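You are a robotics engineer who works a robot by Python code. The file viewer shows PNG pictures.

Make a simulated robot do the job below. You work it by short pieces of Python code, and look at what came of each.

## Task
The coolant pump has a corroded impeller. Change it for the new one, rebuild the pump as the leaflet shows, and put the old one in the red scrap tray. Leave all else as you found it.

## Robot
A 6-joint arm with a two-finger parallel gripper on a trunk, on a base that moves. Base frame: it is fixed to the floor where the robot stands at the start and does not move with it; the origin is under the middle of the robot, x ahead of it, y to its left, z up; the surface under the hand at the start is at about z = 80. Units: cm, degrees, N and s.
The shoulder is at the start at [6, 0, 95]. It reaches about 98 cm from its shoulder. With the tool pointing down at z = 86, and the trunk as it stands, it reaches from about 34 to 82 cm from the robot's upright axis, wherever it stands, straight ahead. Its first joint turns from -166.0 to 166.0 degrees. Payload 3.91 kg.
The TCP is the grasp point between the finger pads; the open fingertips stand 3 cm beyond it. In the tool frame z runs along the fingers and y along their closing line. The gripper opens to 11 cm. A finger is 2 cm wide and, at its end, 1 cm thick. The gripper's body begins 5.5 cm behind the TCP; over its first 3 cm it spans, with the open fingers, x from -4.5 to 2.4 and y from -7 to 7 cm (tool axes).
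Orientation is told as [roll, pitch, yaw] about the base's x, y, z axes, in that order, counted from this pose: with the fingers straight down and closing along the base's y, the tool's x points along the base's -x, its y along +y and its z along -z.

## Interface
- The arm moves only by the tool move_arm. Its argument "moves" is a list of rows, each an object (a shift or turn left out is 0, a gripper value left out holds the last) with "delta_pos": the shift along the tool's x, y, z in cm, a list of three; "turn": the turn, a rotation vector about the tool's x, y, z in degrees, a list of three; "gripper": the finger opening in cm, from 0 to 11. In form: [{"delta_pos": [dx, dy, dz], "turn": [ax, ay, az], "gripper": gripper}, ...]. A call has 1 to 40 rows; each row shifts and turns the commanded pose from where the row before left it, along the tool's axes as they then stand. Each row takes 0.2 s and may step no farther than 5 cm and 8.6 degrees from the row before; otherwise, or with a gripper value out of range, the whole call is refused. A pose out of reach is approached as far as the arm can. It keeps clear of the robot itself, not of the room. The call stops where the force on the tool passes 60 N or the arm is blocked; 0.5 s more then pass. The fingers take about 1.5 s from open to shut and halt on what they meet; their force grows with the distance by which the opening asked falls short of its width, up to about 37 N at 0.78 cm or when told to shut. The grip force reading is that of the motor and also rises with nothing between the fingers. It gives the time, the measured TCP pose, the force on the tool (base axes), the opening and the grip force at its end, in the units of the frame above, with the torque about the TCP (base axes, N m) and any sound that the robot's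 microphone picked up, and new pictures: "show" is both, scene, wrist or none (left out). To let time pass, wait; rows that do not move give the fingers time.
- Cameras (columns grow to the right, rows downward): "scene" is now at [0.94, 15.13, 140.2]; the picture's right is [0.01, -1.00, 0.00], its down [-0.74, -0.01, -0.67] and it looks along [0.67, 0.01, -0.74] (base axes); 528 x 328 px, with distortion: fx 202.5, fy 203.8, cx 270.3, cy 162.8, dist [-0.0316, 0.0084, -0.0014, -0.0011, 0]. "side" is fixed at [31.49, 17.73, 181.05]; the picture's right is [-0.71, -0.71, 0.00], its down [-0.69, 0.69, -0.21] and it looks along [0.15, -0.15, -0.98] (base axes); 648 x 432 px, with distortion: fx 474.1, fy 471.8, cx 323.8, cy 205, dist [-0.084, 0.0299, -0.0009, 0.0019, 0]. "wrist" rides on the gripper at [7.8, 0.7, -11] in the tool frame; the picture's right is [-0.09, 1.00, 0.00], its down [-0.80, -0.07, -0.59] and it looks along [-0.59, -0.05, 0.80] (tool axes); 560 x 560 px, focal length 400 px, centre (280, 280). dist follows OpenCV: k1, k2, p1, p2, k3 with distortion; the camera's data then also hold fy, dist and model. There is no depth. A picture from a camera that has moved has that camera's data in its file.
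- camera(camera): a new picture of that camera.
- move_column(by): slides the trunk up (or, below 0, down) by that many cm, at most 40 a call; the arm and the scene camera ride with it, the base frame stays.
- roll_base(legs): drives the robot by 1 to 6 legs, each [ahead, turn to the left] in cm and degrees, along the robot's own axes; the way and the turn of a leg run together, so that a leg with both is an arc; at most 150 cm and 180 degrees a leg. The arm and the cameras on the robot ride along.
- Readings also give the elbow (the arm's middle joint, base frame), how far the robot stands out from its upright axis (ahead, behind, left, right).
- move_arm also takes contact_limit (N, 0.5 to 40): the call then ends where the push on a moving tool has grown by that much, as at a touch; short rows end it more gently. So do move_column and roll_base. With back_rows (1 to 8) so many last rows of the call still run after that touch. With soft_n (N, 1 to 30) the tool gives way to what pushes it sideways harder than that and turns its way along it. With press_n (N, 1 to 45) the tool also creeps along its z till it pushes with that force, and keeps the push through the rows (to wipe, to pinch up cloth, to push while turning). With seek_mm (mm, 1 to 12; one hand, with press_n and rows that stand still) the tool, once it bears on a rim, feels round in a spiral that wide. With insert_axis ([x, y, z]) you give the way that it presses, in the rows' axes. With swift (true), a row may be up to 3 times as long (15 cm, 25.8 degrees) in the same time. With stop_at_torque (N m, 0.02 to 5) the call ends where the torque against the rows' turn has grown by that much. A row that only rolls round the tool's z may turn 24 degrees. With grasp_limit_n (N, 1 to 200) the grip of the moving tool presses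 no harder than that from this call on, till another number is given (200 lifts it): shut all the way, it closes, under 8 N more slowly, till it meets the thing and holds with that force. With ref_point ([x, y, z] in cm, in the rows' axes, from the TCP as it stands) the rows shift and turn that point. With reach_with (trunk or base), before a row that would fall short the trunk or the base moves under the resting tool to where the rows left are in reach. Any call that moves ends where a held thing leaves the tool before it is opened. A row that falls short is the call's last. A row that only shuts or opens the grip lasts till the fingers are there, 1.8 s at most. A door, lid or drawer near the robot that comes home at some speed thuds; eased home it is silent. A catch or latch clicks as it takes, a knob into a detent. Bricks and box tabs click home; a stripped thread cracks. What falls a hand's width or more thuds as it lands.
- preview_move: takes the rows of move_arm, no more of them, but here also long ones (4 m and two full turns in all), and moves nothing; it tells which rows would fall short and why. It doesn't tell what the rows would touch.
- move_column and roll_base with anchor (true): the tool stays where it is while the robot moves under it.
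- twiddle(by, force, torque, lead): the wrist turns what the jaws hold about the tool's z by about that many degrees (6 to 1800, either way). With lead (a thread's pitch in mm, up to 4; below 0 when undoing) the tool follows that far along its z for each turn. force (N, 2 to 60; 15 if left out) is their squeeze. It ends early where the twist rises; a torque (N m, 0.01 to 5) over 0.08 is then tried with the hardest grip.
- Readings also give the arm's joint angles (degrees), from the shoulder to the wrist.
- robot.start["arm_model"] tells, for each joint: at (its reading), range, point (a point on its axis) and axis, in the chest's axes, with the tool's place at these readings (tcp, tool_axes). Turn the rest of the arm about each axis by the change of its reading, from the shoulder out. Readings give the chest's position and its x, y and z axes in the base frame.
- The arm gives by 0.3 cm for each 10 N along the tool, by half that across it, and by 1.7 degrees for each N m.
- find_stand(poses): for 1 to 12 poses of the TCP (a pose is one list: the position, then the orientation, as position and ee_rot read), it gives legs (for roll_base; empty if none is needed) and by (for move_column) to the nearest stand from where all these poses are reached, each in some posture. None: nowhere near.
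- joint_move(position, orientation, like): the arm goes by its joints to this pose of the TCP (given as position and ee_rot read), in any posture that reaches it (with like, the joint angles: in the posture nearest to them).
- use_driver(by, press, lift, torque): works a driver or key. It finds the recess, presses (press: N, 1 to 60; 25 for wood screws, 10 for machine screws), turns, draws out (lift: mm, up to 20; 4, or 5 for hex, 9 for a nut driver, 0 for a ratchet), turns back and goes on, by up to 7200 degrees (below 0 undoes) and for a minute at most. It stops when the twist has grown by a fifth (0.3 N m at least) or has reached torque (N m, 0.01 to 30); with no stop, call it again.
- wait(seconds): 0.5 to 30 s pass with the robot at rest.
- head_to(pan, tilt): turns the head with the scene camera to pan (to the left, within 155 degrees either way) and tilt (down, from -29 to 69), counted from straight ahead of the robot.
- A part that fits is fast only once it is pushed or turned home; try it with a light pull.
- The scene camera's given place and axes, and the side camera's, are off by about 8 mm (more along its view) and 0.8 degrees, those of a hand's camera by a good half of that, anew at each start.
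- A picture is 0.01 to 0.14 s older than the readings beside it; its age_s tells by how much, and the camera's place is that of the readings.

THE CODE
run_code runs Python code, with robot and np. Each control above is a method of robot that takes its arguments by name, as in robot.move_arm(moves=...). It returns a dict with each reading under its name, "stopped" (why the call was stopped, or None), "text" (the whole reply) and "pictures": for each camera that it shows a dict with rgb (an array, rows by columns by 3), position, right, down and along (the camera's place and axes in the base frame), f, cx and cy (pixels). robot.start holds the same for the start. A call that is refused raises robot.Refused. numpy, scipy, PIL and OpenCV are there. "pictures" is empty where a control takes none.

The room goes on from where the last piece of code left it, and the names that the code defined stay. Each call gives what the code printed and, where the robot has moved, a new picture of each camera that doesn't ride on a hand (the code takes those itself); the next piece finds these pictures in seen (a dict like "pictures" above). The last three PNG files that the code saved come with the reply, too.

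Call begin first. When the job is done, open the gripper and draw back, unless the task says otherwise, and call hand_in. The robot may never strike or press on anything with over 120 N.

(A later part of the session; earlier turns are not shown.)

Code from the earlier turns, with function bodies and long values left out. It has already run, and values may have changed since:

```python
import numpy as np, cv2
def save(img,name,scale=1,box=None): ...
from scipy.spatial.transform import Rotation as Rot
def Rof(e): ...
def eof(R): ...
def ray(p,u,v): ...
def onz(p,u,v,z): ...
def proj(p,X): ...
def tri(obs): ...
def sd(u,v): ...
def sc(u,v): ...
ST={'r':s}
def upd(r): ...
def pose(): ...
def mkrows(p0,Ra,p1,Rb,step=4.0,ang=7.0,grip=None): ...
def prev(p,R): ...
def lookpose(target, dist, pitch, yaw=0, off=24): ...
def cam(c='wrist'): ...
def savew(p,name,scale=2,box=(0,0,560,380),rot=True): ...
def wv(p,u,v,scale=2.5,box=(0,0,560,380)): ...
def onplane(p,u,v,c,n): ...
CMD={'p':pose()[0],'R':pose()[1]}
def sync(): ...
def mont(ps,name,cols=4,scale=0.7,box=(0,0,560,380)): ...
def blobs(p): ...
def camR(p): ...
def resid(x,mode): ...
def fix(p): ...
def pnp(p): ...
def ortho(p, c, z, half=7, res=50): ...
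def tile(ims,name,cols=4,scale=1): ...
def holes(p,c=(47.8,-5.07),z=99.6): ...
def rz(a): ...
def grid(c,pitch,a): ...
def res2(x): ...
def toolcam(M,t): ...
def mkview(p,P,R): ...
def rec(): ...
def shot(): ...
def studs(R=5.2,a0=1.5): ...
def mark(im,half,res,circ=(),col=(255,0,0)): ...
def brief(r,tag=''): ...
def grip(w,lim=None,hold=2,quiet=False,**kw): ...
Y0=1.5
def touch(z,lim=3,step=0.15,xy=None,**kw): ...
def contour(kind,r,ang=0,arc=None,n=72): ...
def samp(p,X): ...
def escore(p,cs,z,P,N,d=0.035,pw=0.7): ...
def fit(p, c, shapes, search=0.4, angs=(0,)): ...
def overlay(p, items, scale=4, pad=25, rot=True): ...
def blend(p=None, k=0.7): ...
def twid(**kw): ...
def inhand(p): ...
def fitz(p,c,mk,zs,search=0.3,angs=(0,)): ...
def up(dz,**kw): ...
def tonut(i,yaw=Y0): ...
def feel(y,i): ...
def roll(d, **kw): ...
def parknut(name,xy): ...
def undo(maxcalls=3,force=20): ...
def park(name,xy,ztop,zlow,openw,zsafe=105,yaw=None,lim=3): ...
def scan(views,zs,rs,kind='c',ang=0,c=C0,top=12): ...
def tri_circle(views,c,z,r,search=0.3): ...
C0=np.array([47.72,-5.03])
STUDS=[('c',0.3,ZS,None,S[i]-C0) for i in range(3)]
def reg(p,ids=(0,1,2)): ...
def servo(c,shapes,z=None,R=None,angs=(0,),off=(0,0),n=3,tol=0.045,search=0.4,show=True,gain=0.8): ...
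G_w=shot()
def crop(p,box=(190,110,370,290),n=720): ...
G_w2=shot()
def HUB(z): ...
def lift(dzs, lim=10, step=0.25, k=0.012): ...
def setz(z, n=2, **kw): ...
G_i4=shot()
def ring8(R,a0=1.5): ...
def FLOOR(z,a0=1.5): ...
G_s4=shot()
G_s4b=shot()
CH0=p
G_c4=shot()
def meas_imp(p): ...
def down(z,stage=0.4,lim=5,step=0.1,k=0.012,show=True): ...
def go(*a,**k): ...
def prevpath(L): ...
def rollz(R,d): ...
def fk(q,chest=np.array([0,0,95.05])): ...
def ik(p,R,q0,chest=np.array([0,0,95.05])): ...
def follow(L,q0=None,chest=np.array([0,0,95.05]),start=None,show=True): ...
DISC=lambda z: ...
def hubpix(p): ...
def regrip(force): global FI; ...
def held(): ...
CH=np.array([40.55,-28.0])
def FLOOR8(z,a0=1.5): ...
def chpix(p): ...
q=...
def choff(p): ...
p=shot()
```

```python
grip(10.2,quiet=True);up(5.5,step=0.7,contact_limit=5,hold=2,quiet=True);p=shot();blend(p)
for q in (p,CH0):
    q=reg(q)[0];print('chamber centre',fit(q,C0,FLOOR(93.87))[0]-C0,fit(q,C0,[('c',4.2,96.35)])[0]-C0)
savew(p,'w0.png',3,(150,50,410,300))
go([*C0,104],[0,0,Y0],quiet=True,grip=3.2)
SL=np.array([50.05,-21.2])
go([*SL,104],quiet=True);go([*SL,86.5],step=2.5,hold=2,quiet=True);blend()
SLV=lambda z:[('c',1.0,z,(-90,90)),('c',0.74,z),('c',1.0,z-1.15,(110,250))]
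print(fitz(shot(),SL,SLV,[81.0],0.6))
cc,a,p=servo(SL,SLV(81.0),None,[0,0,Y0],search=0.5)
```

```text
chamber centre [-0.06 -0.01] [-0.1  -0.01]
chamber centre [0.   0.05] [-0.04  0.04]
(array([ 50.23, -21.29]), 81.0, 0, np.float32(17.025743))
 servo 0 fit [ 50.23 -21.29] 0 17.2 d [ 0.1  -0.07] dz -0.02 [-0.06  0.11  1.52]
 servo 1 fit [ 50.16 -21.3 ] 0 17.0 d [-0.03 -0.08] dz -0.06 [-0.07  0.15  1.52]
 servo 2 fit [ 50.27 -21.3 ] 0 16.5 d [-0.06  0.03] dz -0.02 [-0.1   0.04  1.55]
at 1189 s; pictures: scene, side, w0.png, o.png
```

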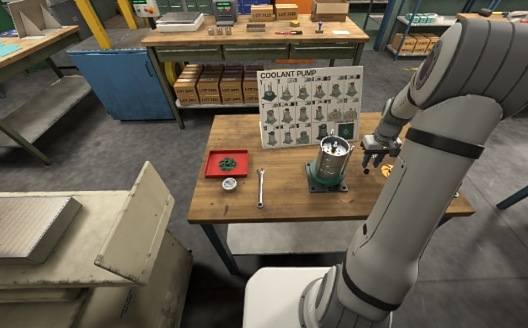

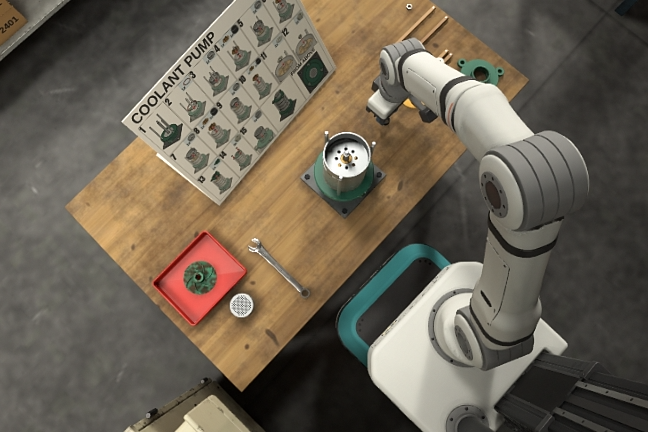

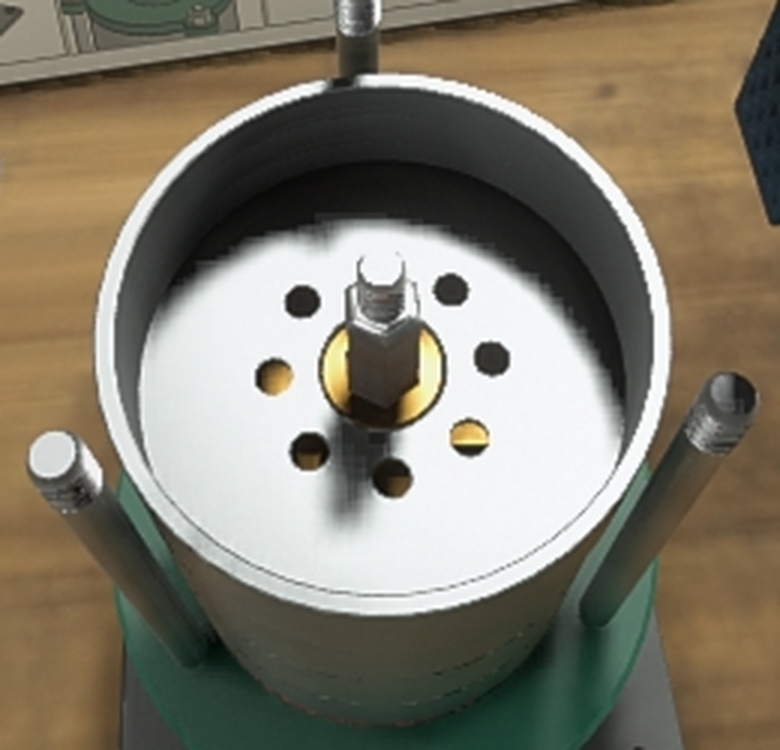

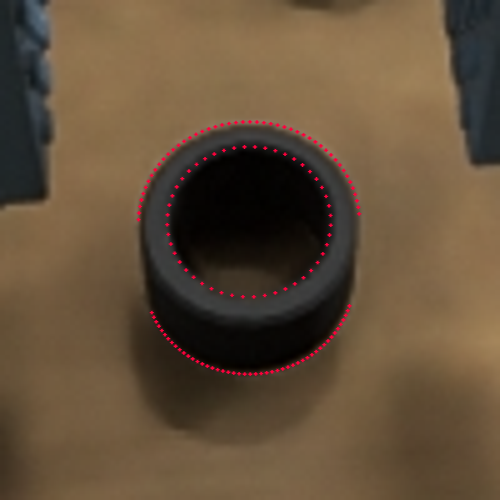

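```python
go([*SL,84.3],step=0.6,contact_limit=4,quiet=True);setz(83.5,step=0.2,contact_limit=3)
grip(0,15,hold=4)
def slpix(p):
    c,a,v=fit(inhand(p),(0,0),SLV(-2.42),0.35);return c,round(float(v),1)
up(1,step=0.25,hold=2,quiet=True);print(slpix(G_s4b),slpix(shot()))
go([*SL,102.5],step=2,quiet=True);print(slpix(shot()));go([*C0,102.5],[0,0,Y0],step=2,quiet=True,hold=2);p=shot();print(slpix(p));blend(p);held()
off=-slpix(p)[0][0]
go([*C0,101.7],[0,0,Y0],hold=2,quiet=True)
cc,a,p=servo(C0,STUDS,None,[0,0,Y0],n=4,off=(off,0))
r=down(100.2,0.6,3,0.15)
if not r['stopped']: r=down(99.2,0.35,4,0.1)
p=shot();print(slpix(p));tile([crop(p,(200,130,360,290))],'m.png',1)
```

```text
setz t 1191.8 p [50.08, -21.33, 83.56] e [-0.1, 0.1, 1.5] F [-0.02, 0.28, 0.03] T [0.02, 0.01, 0.0] op 3.19 g 0.1 stop None
grip t 1193.8 p [50.11, -21.35, 83.64] e [-0.1, 0.1, 1.5] F [0.09, 0.15, 0.37] T [-0.01, 0.02, -0.02] op 1.93 g 12.5 stop None
(array([ 0.13, -0.  ]), 15.9) (array([-0.05, -0.  ]), 15.1)
(array([-0.04, -0.01]), 18.0)
(array([-0.04,  0.02]), 14.5)
 servo 0 fit [47.75 -5.02] 0 26.0 d [0.06 0.14] dz 0.25 [0.25 0.09 1.55]
 servo 1 fit [47.75 -5.07] 0 25.5 d [0.05 0.01] dz 0.23 [0.24 0.1  1.51]
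 servo 2 fit [47.76 -5.06] 0 25.1 d [0.05 0.01] dz 0.21 [0.24 0.1  1.51]
 servo 3 fit [47.76 -5.06] 0 25.5 d [0.05 0.01] dz 0.21 [0.24 0.1  1.51]
  z 101.3 [47.7, -4.97, 101.31] F [-0.03 -0.07 -0.02] T [0.02, 0.0, -0.01]
  z 100.7 [47.68, -4.99, 100.59] F [ 0.18 -0.11 -0.28] T [0.04, -0.02, -0.01]
  z 100.2 [47.7, -5.07, 100.04] F [-0.23  0.13  0.02] T [0.0, -0.01, 0.01]
  z 99.85 [47.83, -4.96, 99.7] F [ 0.72 -0.94 -0.34] T [-0.05, 0.01, 0.03]
  z 99.5 [47.61, -5.04, 99.36] F [0.28 0.28 0.02] T [-0.01, 0.01, -0.02]
  z 99.2 [47.75, -4.92, 99.07] F [-0.31  0.32 -0.18] T [-0.02, 0.01, 0.01]
(array([-0.02, -0.  ]), 16.4)
at 1212 s; pictures: scene, side, o.png, m.png
```

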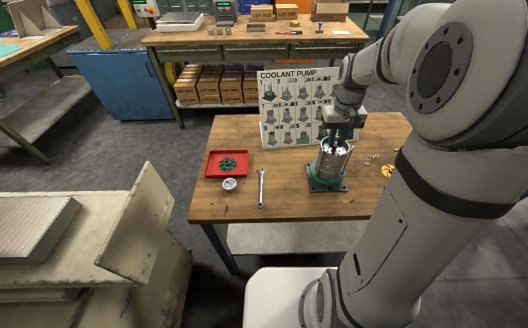

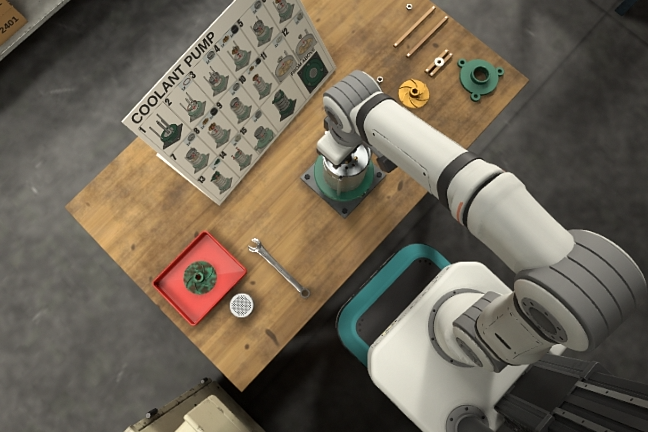

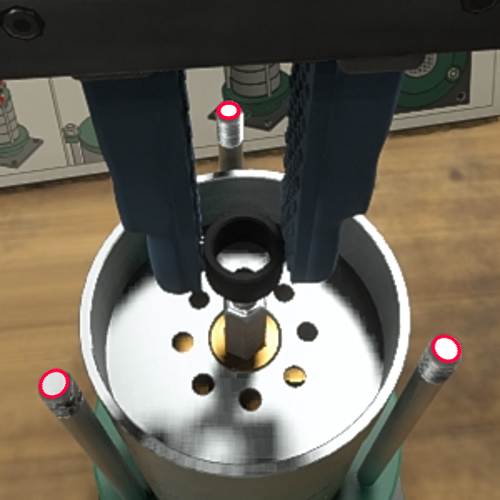

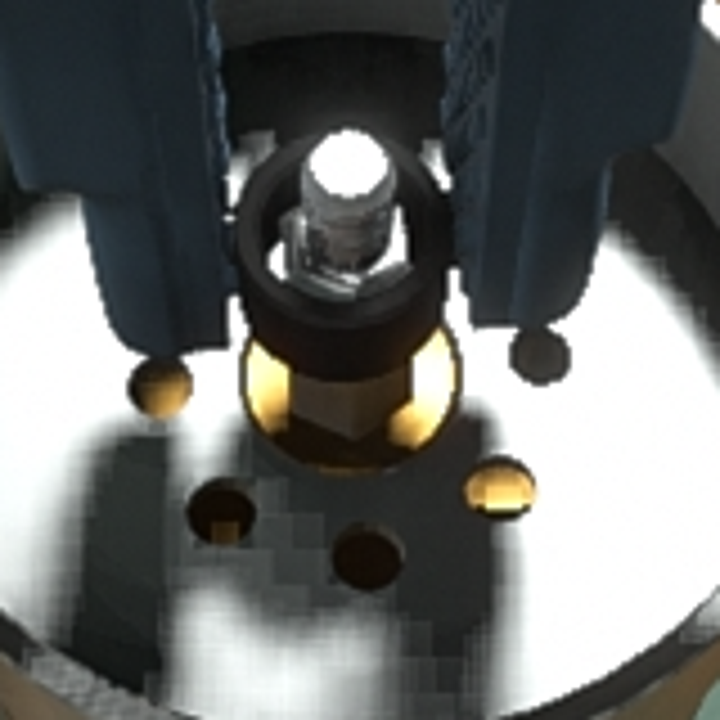

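```python
r=down(96.6,0.5,4,0.1)
p=shot();print(slpix(p));tile([crop(p,(190,120,370,300)),crop(G_s4,(190,120,370,300))],'m.png',2)
```

```text
z 98.7 [47.78, -5.04, 98.69] F [ 0.57 -0.13 -0.05] T [-0.01, 0.02, 0.05]
  z 98.2 [47.67, -5.07, 98.1] F [ 0.13 -0.75  0.  ] T [0.0, 0.01, 0.05]
  z 97.7 [47.82, -4.97, 97.66] F [ 0.29 -0.36 -0.07] T [0.02, -0.02, 0.01]
  z 97.2 [47.65, -5.0, 97.32] F [-0.08 -0.04  3.39] T [0.0, 0.0, 0.01]
 t 1220.7 p [47.66, -4.99, 97.31] e [0.1, 0.0, 1.6] F [0.8, -0.4, 1.7] T [0.01, -0.02, -0.04] op 1.93 g 12.8 stop stopped in row 3: the force on the tool changed by as much as was asked; the commanded pose now lies on the row's line, as far along as the tool got
   >> stopped in row 3: the force on the tool changed by as much as was asked; the commanded pose now lies on the row's line, as far along as the tool got
(array([-0.11,  0.07]), 12.1)
at 1221 s; pictures: scene, side, m.png
```

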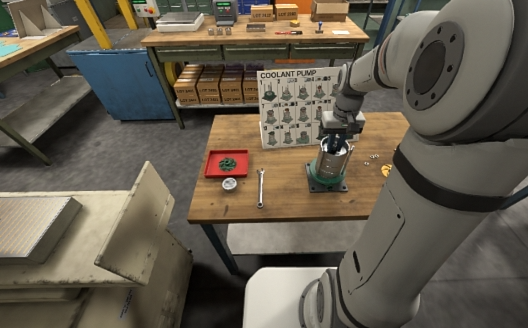

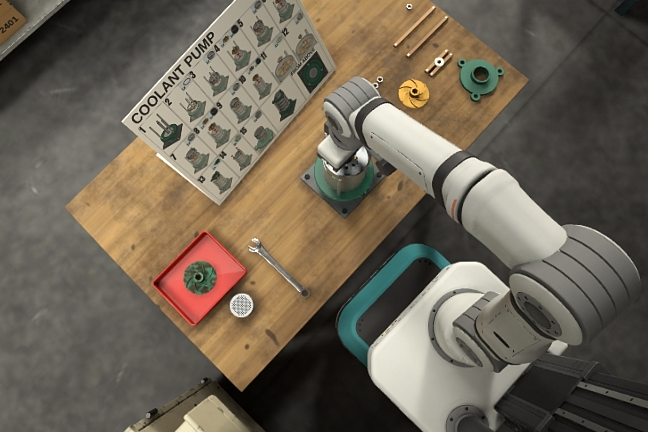

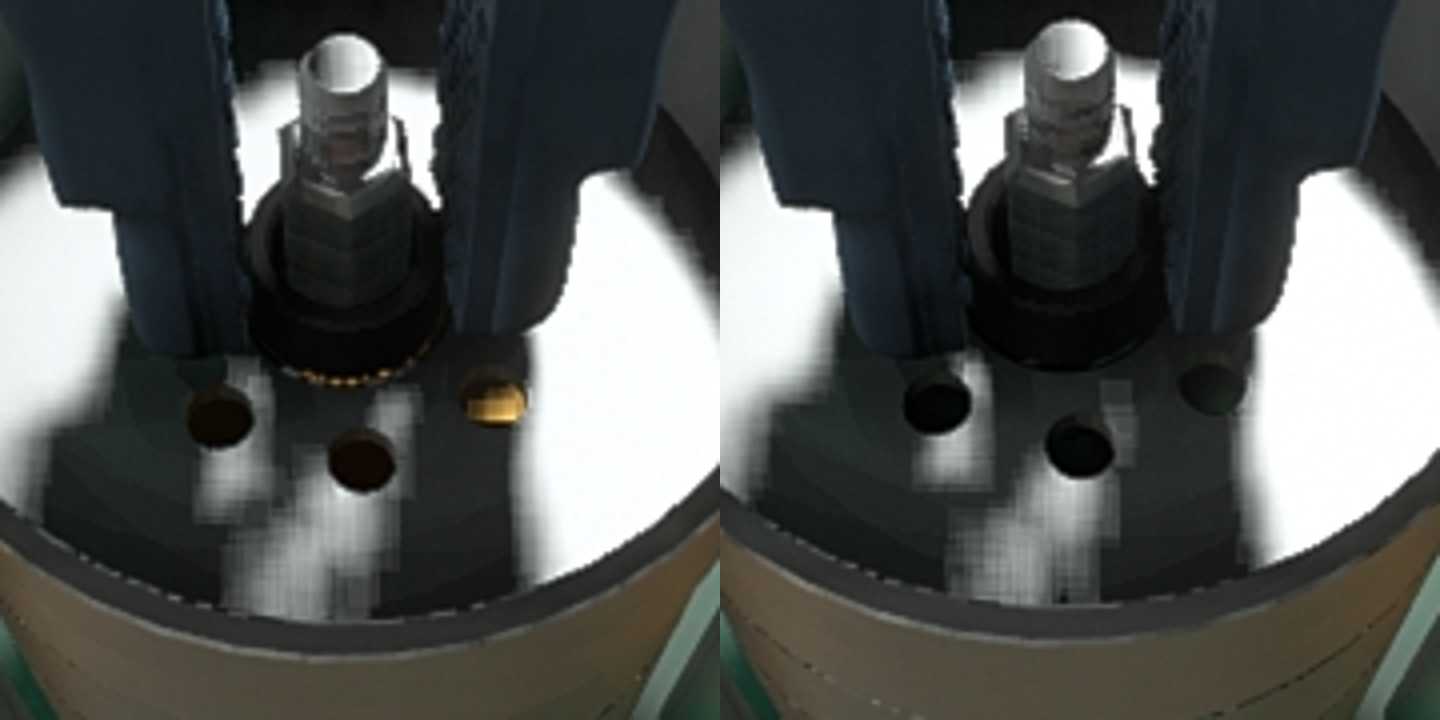

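```python
grip(3.0,quiet=True);up(5.5,step=0.7,contact_limit=5,hold=2,quiet=True);p=shot();blend(p)
savew(p,'w0.png',4,(200,110,360,260))
go([*C0,104],[0,0,Y0],quiet=True,grip=3.2)
I4=np.array([50.15,-31.0])
go([*I4,104],quiet=True);go([*I4,86.5],[0,0,5],step=2.5,hold=2,quiet=True);blend()
cc,a,p=servo(I4,HUB(81.7),None,[0,0,5],angs=range(84,108,3),search=0.5)
go([*I4,84.4],step=0.5,contact_limit=4,quiet=True)
r=touch(83.0,lim=2.5,step=0.08);assert r['stopped']
up(0.08,quiet=True);grip(0,15,hold=4);zg=ST['r']['position'][2]
print('gripped',hubpix(shot()))
up(0.8,step=0.2,hold=3);print('lifted',hubpix(shot()))
for k in range(2):
    go(CMD['p']+[0,-2,0],quiet=True);go(CMD['p']+[0,2,0],quiet=True);upd(robot.wait(seconds=3));print('test',hubpix(shot()))
```

```text
servo 0 fit [ 50.03 -30.92] 91.0 22.8 d [-0.19  0.22] dz 0.02 [-0.06 -0.11  4.92]
 servo 1 fit [ 50.13 -30.89] 94.0 22.5 d [0.01 0.03] dz 0.06 [-0.03 -0.1   4.86]
 t 1233.9 p [49.88, -30.8, 83.83] e [0.0, -0.1, 4.9] F [0.4, -0.4, 0.9] T [0.0, 0.02, 0.01] op 3.23 g 0.0 stop stopped in row 11: the force on the tool changed by as much as was asked; the commanded pose now lies on the row's line, as far along as the tool got
   >> stopped in row 11: the force on the tool changed by as much as was asked; the commanded pose now lies on the row's line, as far along as the tool got
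grip t 1236.7 p [50.01, -30.84, 83.95] e [0.0, -0.1, 4.9] F [-0.03, 0.06, 1.07] T [0.0, 0.04, 0.02] op 2.13 g 12.8 stop None
gripped (array([-0.09,  0.01]), np.float64(89.0), 32.4)
 t 1238.2 p [49.98, -30.88, 84.75] e [0.0, -0.1, 4.9] F [-0.05, -0.14, -0.92] T [0.05, 0.0, -0.01] op 2.13 g 13.2 stop None
lifted (array([-0.09,  0.01]), np.float64(88.0), 32.1)
test (array([-0.09,  0.01]), np.float64(89.0), 31.8)
test (array([-0.26,  0.01]), np.float64(89.0), 27.2)
at 1247 s; pictures: scene, side, w0.png, o.png
```

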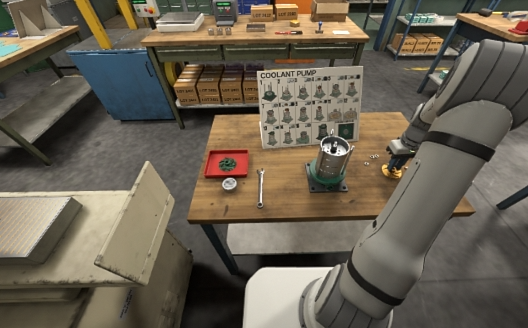

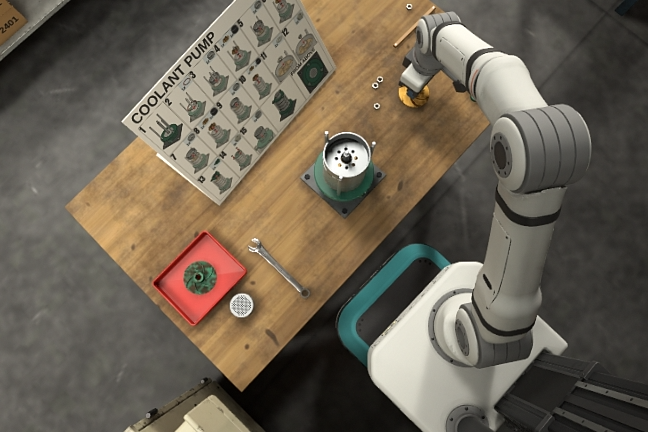

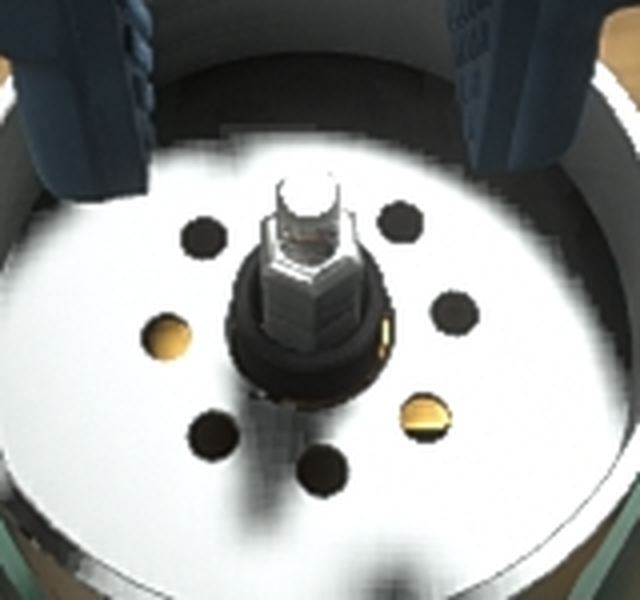

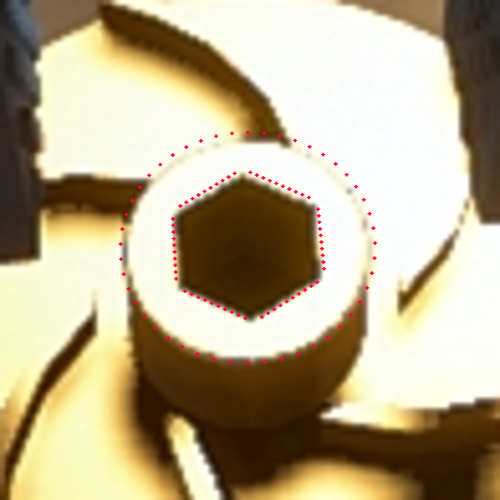

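```python
def smooth(p,R=None,vmax=0.9,acc=0.15,hold=1):
    p0,Ra=CMD['p'],CMD['R'];p1=np.array(p,float);Rb=Ra if R is None else (Rof(R) if np.ndim(R)==1 else R)
    rv=Rot.from_matrix(Ra.T@Rb).as_rotvec();L=max(np.linalg.norm(p1-p0),np.degrees(np.linalg.norm(rv))/4,1e-6)
    n=2
    while True:
        w=np.minimum(vmax,acc*np.minimum(np.arange(1,n+1),np.arange(n,0,-1)))
        if w.sum()>=L:break
        n+=1
    assert n+hold<=40,n
    w=w/w.sum();rows=[];Rc=Ra.copy()
    for u in w:
        rows.append({'delta_pos':[float(x) for x in Rc.T@((p1-p0)*u)],'turn':[float(x) for x in np.degrees(rv*u)]});Rc=Rc@Rot.from_rotvec(rv*u).as_matrix()
    r=upd(robot.move_arm(moves=rows+[{}]*hold))
    if r['stopped']: sync();brief(r);raise RuntimeError(r['stopped'])
    CMD['p'],CMD['R']=p1,Rb;return r
r=touch(83.0,lim=2.5,step=0.08);assert r['stopped']
grip(3.2,quiet=True);up(2.2,step=0.6,hold=2,quiet=True)
cc,a,p=servo(I4,HUB(81.7),None,None,angs=range(84,108,3),n=3,search=0.6)
go([*I4,84.4],step=0.5,contact_limit=4,quiet=True)
r=touch(83.0,lim=2.5,step=0.08);assert r['stopped']
up(0.03,quiet=True);grip(0,15,hold=4);zg=ST['r']['position'][2]
h0=hubpix(shot());print('gripped',h0)
ok=True
for wp,R in [([*I4,85.2],None),([43.5,-21,85.6],[0,0,2.5]),([43.5,-21,94],None),([43.5,-21,103],None),([*C0,103],None)]:
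    smooth(wp,R);h=hubpix(shot());print(wp,h)
    if np.linalg.norm(h[0]-h0[0])>0.06: ok=False;break
print(ok)
```

```text
t 1248.8 p [49.89, -30.84, 84.34] e [0.0, -0.1, 4.9] F [-0.2, 0.4, -0.2] T [-0.02, 0.0, -0.01] op 2.13 g 13.0 stop stopped in row 8: the force on the tool changed by as much as was asked; the commanded pose now lies on the row's line, as far along as the tool got
   >> stopped in row 8: the force on the tool changed by as much as was asked; the commanded pose now lies on the row's line, as far along as the tool got
 servo 0 fit [ 50.03 -30.84] 92.0 21.9 d [-0.03  0.  ] dz -0.06 [ 0.01 -0.03  4.9 ]
 t 1255.2 p [49.93, -30.95, 83.79] e [0.0, 0.0, 4.9] F [0.4, 0.5, 1.3] T [0.0, 0.02, 0.01] op 3.23 g 0.3 stop stopped in row 11: the force on the tool changed by as much as was asked; the commanded pose now lies on the row's line, as far along as the tool got
   >> stopped in row 11: the force on the tool changed by as much as was asked; the commanded pose now lies on the row's line, as far along as the tool got
grip t 1257.6 p [49.99, -30.75, 83.79] e [-0.1, 0.0, 4.9] F [-0.1, -0.03, 0.66] T [-0.03, -0.02, -0.02] op 2.13 g 14.1 stop None
gripped (array([-0.03,  0.01]), np.float64(89.0), 34.1)
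[np.float64(50.15), np.float64(-31.0), 85.2] (array([-0.03,  0.01]), np.float64(89.0), 33.3)
[43.5, -21, 85.6] (array([-0.03,  0.01]), np.float64(89.0), 32.7)
[43.5, -21, 94] (array([-0.03,  0.01]), np.float64(89.0), 31.4)
[43.5, -21, 103] (array([-0.03,  0.01]), np.float64(89.0), 31.4)
[np.float64(47.72), np.float64(-5.03), 103] (array([-0.03,  0.01]), np.float64(89.0), 31.7)
True
at 1275 s; pictures: scene, side, o.png
```

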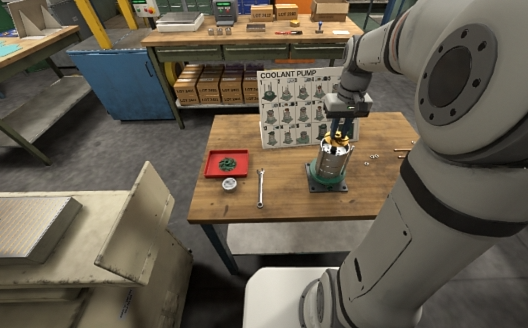

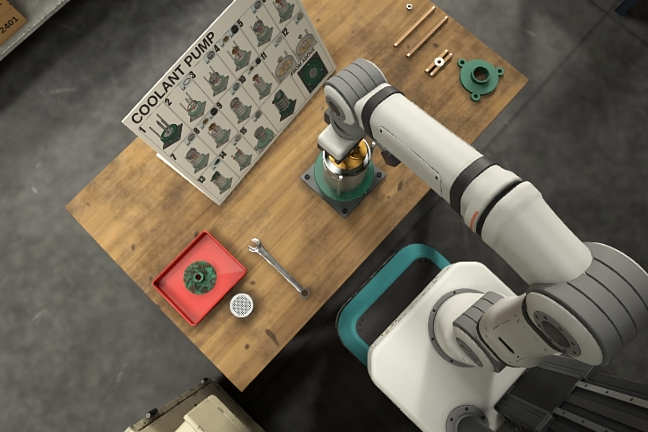

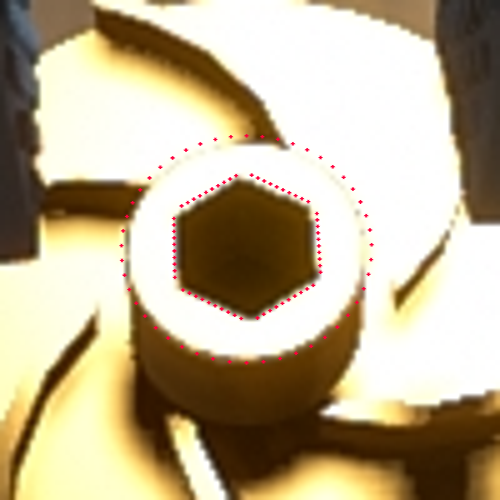

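```python
blend();smooth([*C0,102.2],[0,0,3.0])
cc,a,p=servo(C0,STUDS,None,[0,0,3.0],n=3,off=(-0.04,0))
r=down(100.7,0.7,3,0.15)
p=shot();d=fit(p,C0,STUDS)[0]-(p['P']+p['Rt']@[-0.04,0,3])[:2];print(d,hubpix(p))
if np.linalg.norm(d)>0.08: go(CMD['p']+[*d,0],hold=1,quiet=True)
if not r['stopped']: r=down(99.5,0.3,4,0.08)
if not r['stopped']: r=down(97.9,0.4,5,0.1)
p=shot();print(hubpix(p));tile([crop(p,(170,100,390,320)),crop(G_i4,(170,100,390,320))],'m.png',2)
```

```text
servo 0 fit [47.68 -5.08] 0 26.9 d [ 0.1  -0.09] dz 0.07 [-0.24 -0.08  2.82]
 servo 1 fit [47.76 -4.99] 0 25.4 d [-0.03  0.07] dz 0.03 [-0.29 -0.12  2.82]
 servo 2 fit [47.77 -5.  ] 0 26.7 d [-0.02  0.05] dz 0.02 [-0.29 -0.12  2.82]
  z 101.54 [47.6, -5.16, 101.51] F [ 0.12  0.13 -0.87] T [0.01, 0.0, 0.02]
  z 100.84 [47.54, -5.01, 100.83] F [-0.19  0.22 -1.46] T [0.0, -0.01, -0.01]
  z 100.7 [47.49, -4.97, 100.64] F [ 0.28  0.44 -1.14] T [0.02, -0.01, -0.01]
[0.07 0.04] (array([-0.03,  0.01]), np.float64(88.0), 27.3)
  z 100.4 [47.65, -5.02, 100.34] F [-0.03  0.28 -1.03] T [-0.01, -0.01, 0.01]
  z 100.1 [47.82, -4.96, 100.18] F [-0.16  0.03 -0.78] T [0.02, 0.04, 0.04]
  z 99.8 [47.7, -4.98, 99.86] F [-0.86  0.23  0.45] T [-0.03, 0.0, -0.03]
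  z 99.5 [47.6, -5.0, 99.46] F [-0.55 -0.3  -1.11] T [-0.02, 0.01, -0.03]
  z 99.1 [47.63, -4.99, 99.16] F [-0.35  0.57 -0.88] T [0.03, 0.06, 0.06]
  z 98.7 [47.66, -5.11, 98.88] F [-0.1   0.38 -0.92] T [-0.01, 0.02, -0.03]
 t 1294.7 p [47.5, -5.07, 98.52] e [-0.3, -0.1, 2.8] F [-0.89, -0.01, 4.6] T [-0.01, 0.03, -0.02] op 2.13 g 13.6 stop stopped in row 7: the force on the tool changed by as much as was asked; the commanded pose now lies on the row's line, as far along as the tool got
   >> stopped in row 7: the force on the tool changed by as much as was asked; the commanded pose now lies on the row's line, as far along as the tool got
(array([-0.02, -0.  ]), np.float64(88.0), 23.3)
at 1295 s; pictures: scene, side, o.png, m.png
```

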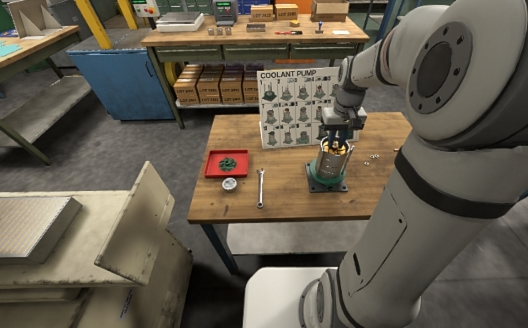

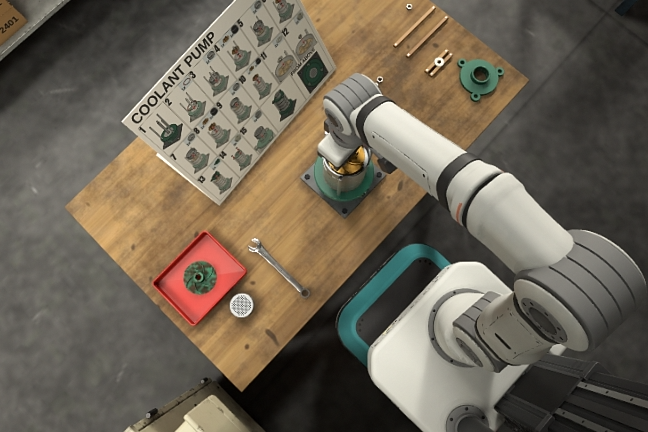

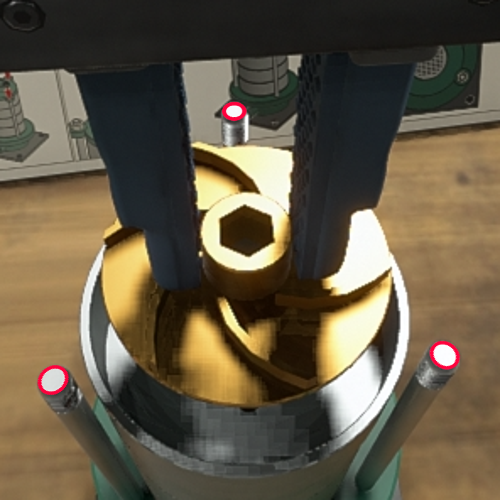

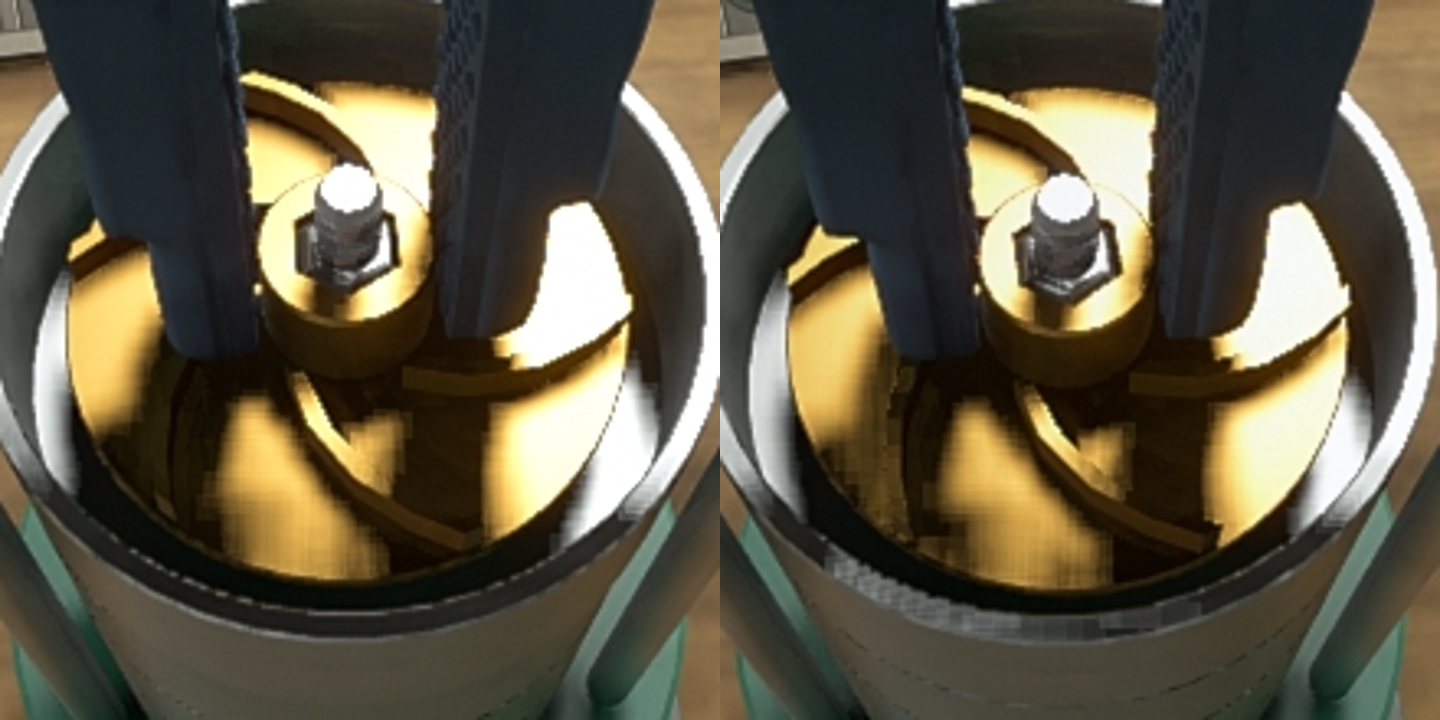

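```python
grip(3.2,quiet=True);up(5,step=0.7,contact_limit=5,hold=2,quiet=True);blend()
go([*C0,104],[0,0,Y0],quiet=True,grip=3.3)
WP=np.array([51.2,-40.9])
go([*WP,104],[0,0,Y0+90],quiet=True);go([*WP,85.5],step=2.5,hold=2,quiet=True);blend()
WS=lambda z:[('c',1.19,z),('c',0.47,z)]
cc,a,p=servo(WP,WS(80.97),None,[0,0,Y0+90],search=0.5)
go([*WP,84.2],step=0.5,contact_limit=3,quiet=True);setz(83.42,step=0.15,contact_limit=3)
grip(0,8,hold=4)
def wpix(p):
    c,a,v=fit(inhand(p),(0,0),WS(-2.45),0.35);return c,round(float(v),1)
w0=wpix(shot());smooth([*WP,85]);p=shot();print(wpix(G_w2),w0,wpix(p))
tile([crop(p,(220,160,340,280)),crop(G_w2,(220,160,340,280))],'m.png',2)
```

```text
servo 0 fit [ 51.23 -40.88] 0 23.4 d [ 0.07 -0.16] dz 0.09 [-0.09 -0.16 91.32]
 servo 1 fit [ 51.22 -40.91] 0 24.0 d [-0.04  0.1 ] dz 0.19 [-0.04 -0.11 91.4 ]
 servo 2 fit [ 51.22 -40.91] 0 24.2 d [-0.05  0.1 ] dz 0.21 [-0.05 -0.1  91.4 ]
setz t 1309.3 p [51.27, -40.93, 83.48] e [-0.1, -0.1, 91.4] F [0.37, -0.18, -0.12] T [0.01, -0.01, 0.0] op 3.25 g 0.0 stop None
grip t 1311.3 p [51.17, -40.93, 83.65] e [0.2, -0.2, 91.4] F [-1.35, -0.14, 0.34] T [-0.01, 0.06, 0.0] op 2.35 g 5.4 stop None
(array([-0.04, -0.03]), 21.3) (array([-0.05, -0.01]), 24.8) (array([-0.05, -0.02]), 22.5)
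at 1313 s; pictures: scene, side, o.png, m.png
```

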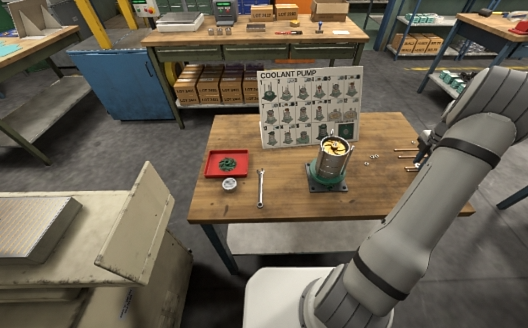

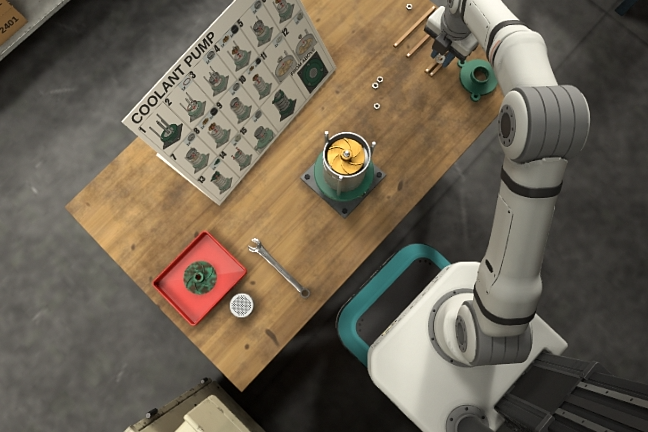

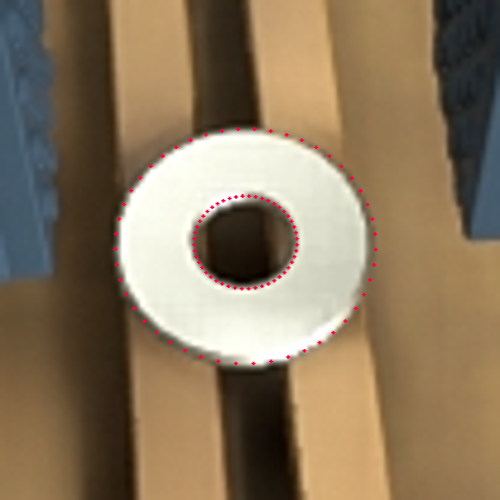

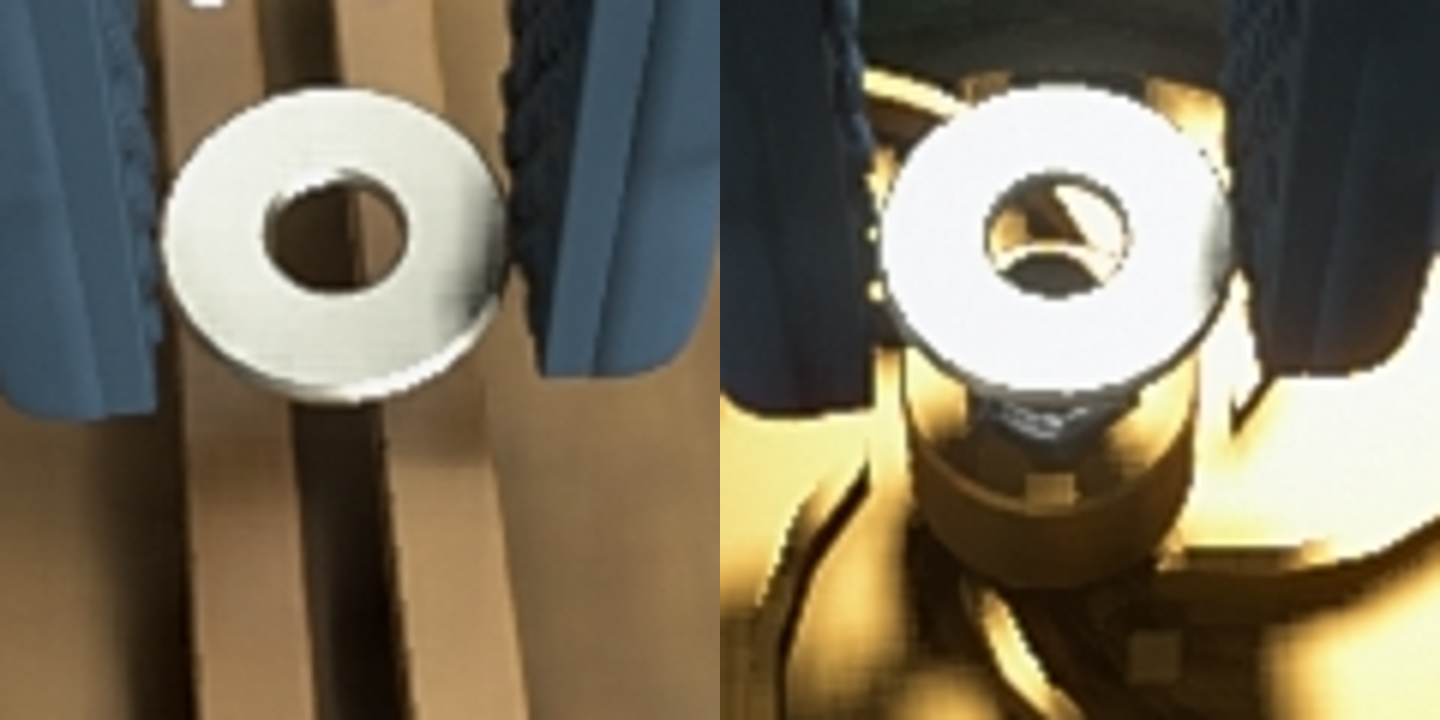

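```python
for q in (G_w,G_w2): print('ref',fit(q,C0,STUDS)[0]-(q['P']+q['Rt']@[0,0,3])[:2],q['P'])
for wp,R in [([46,-28,86],[0,0,Y0]),([44,-21,94],None),([44,-21,102.3],None),([*C0,102.3],None)]:
    smooth(wp,R,vmax=1.1,acc=0.2);print(wpix(shot()));held()
blend();smooth([*C0,101.0],[0,0,Y0])
cc,a,p=servo(C0,STUDS,None,[0,0,Y0],n=4,off=(0.0,0))
r=down(100.45,0.6,2,0.12)
p=shot();print(fit(p,C0,STUDS)[0]-(p['P']+p['Rt']@[0,0,3])[:2],p['P']);tile([crop(p,(220,160,340,280)),crop(G_w2,(220,160,340,280))],'m.png',2)
```

```text
ref [-0.05 -0.04] [47.75 -5.02 98.93]
ref [-0.04  0.06] [ 47.78  -5.05 100.76]
(array([-0.01,  0.02]), 19.2)
(array([-0.03, -0.02]), 19.5)
(array([-0.02, -0.02]), 18.0)
(array([-0.04, -0.  ]), 21.2)
 servo 0 fit [47.72 -5.08] 0 26.4 d [0.02 0.13] dz 0.06 [-0.12  0.03  1.18]
 servo 1 fit [47.67 -4.97] 0 26.0 d [0.01 0.02] dz -0.04 [-0.14  0.01  1.2 ]
  z 100.45 [47.71, -4.96, 100.38] F [ 0.19 -0.27 -0.44] T [0.0, 0.0, 0.0]
[-0.06 -0.02] [ 47.78  -4.98 100.45]
at 1333 s; pictures: scene, side, o.png, m.png
```

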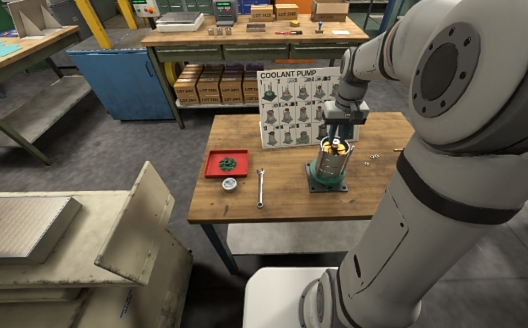

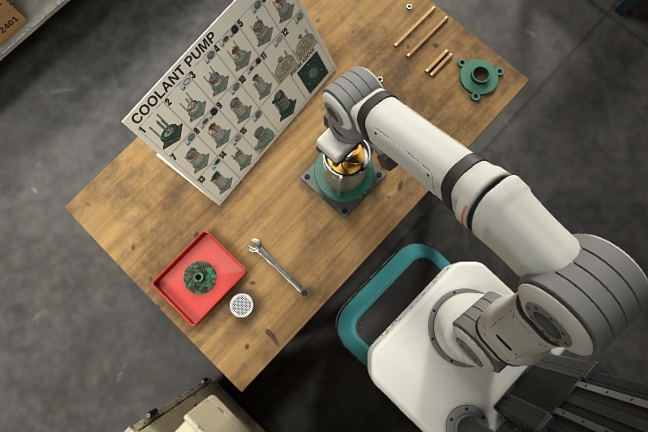

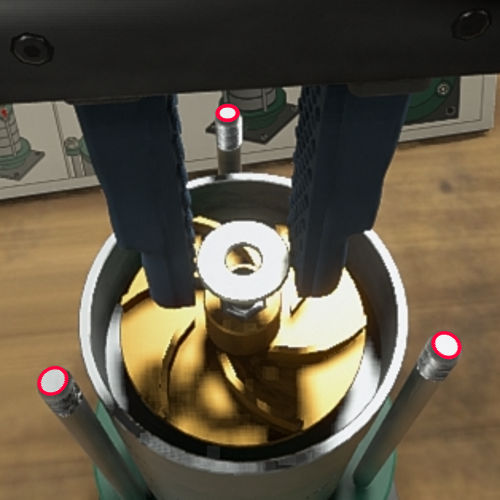

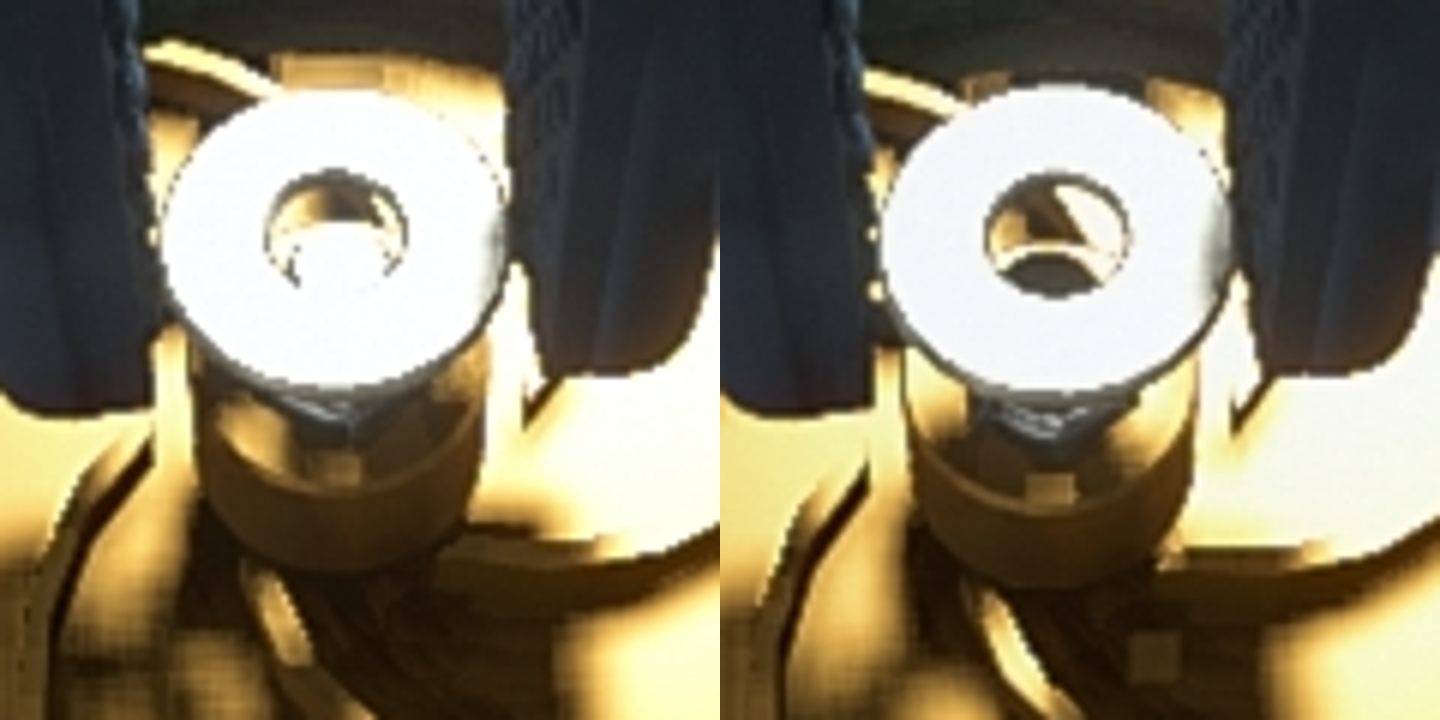

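```python
r=down(98.5,0.3,2.5,0.07)
p=shot();tile([crop(p,(220,160,340,280)),crop(G_w,(220,160,340,280))],'m.png',2)
```

```text
t 1334.6 p [47.74, -4.96, 100.2] e [-0.1, 0.0, 1.2] F [-0.1, -0.7, 1.4] T [-0.03, 0.03, 0.01] op 2.34 g 5.3 stop stopped in row 6: the force on the tool changed by as much as was asked; the commanded pose now lies on the row's line, as far along as the tool got
   >> stopped in row 6: the force on the tool changed by as much as was asked; the commanded pose now lies on the row's line, as far along as the tool got
at 1335 s; pictures: scene, side, m.png
```

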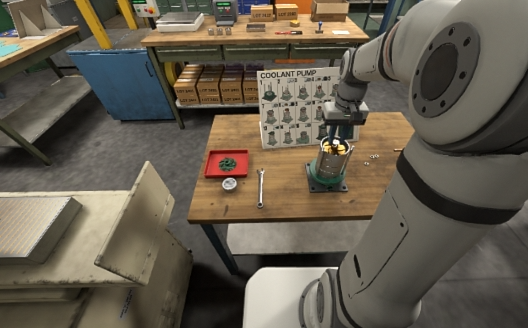

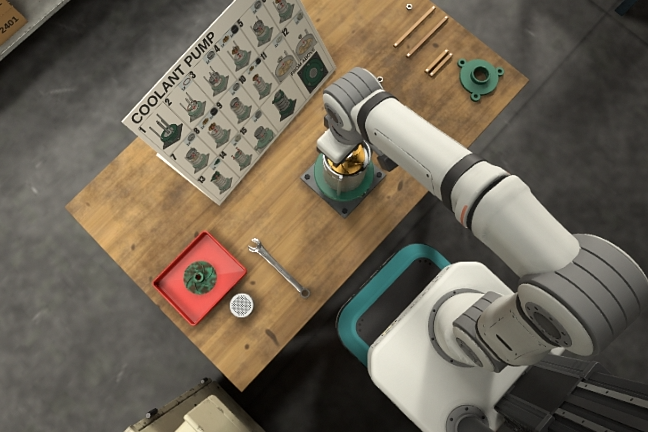

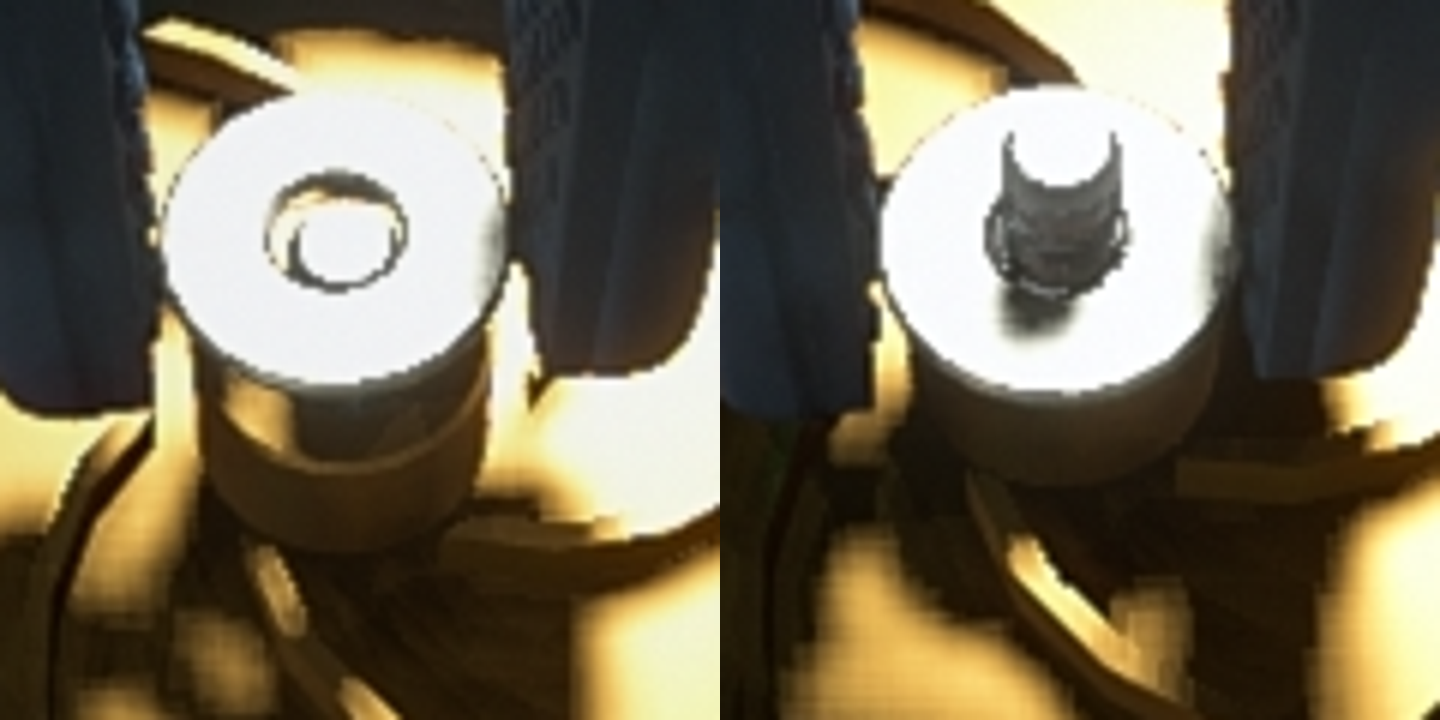

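```python
go(CMD['p']+[-0.04,-0.07,0.0],hold=3)
r=down(98.5,0.3,3,0.07)
p=shot();tile([crop(p,(220,160,340,280)),crop(G_w,(220,160,340,280))],'m.png',2)
```

```text
t 1335.5 p [47.74, -4.96, 100.2] e [-0.1, 0.0, 1.2] F [0.26, -0.58, 0.45] T [0.02, 0.0, 0.0] op 2.34 g 4.4 stop None
  z 99.9 [47.73, -4.86, 99.87] F [-0.08 -0.18 -0.05] T [0.0, 0.03, -0.01]
  z 99.6 [47.64, -4.99, 99.91] F [-0.33 -0.23  0.2 ] T [0.01, 0.04, 0.01]
  z 99.3 [47.69, -4.98, 99.5] F [-0.2  -0.26 -0.23] T [-0.02, -0.02, -0.01]
  z 99.0 [47.75, -4.91, 99.15] F [-0.22 -0.14  2.41] T [0.0, 0.03, 0.05]
  z 98.7 [47.64, -5.09, 98.78] F [ 0.06 -0.14  3.42] T [0.01, 0.01, 0.02]
  z 98.5 [47.62, -4.99, 98.65] F [-0.08  0.13  3.38] T [0.02, -0.03, 0.02]
at 1346 s; pictures: scene, side, m.png
```

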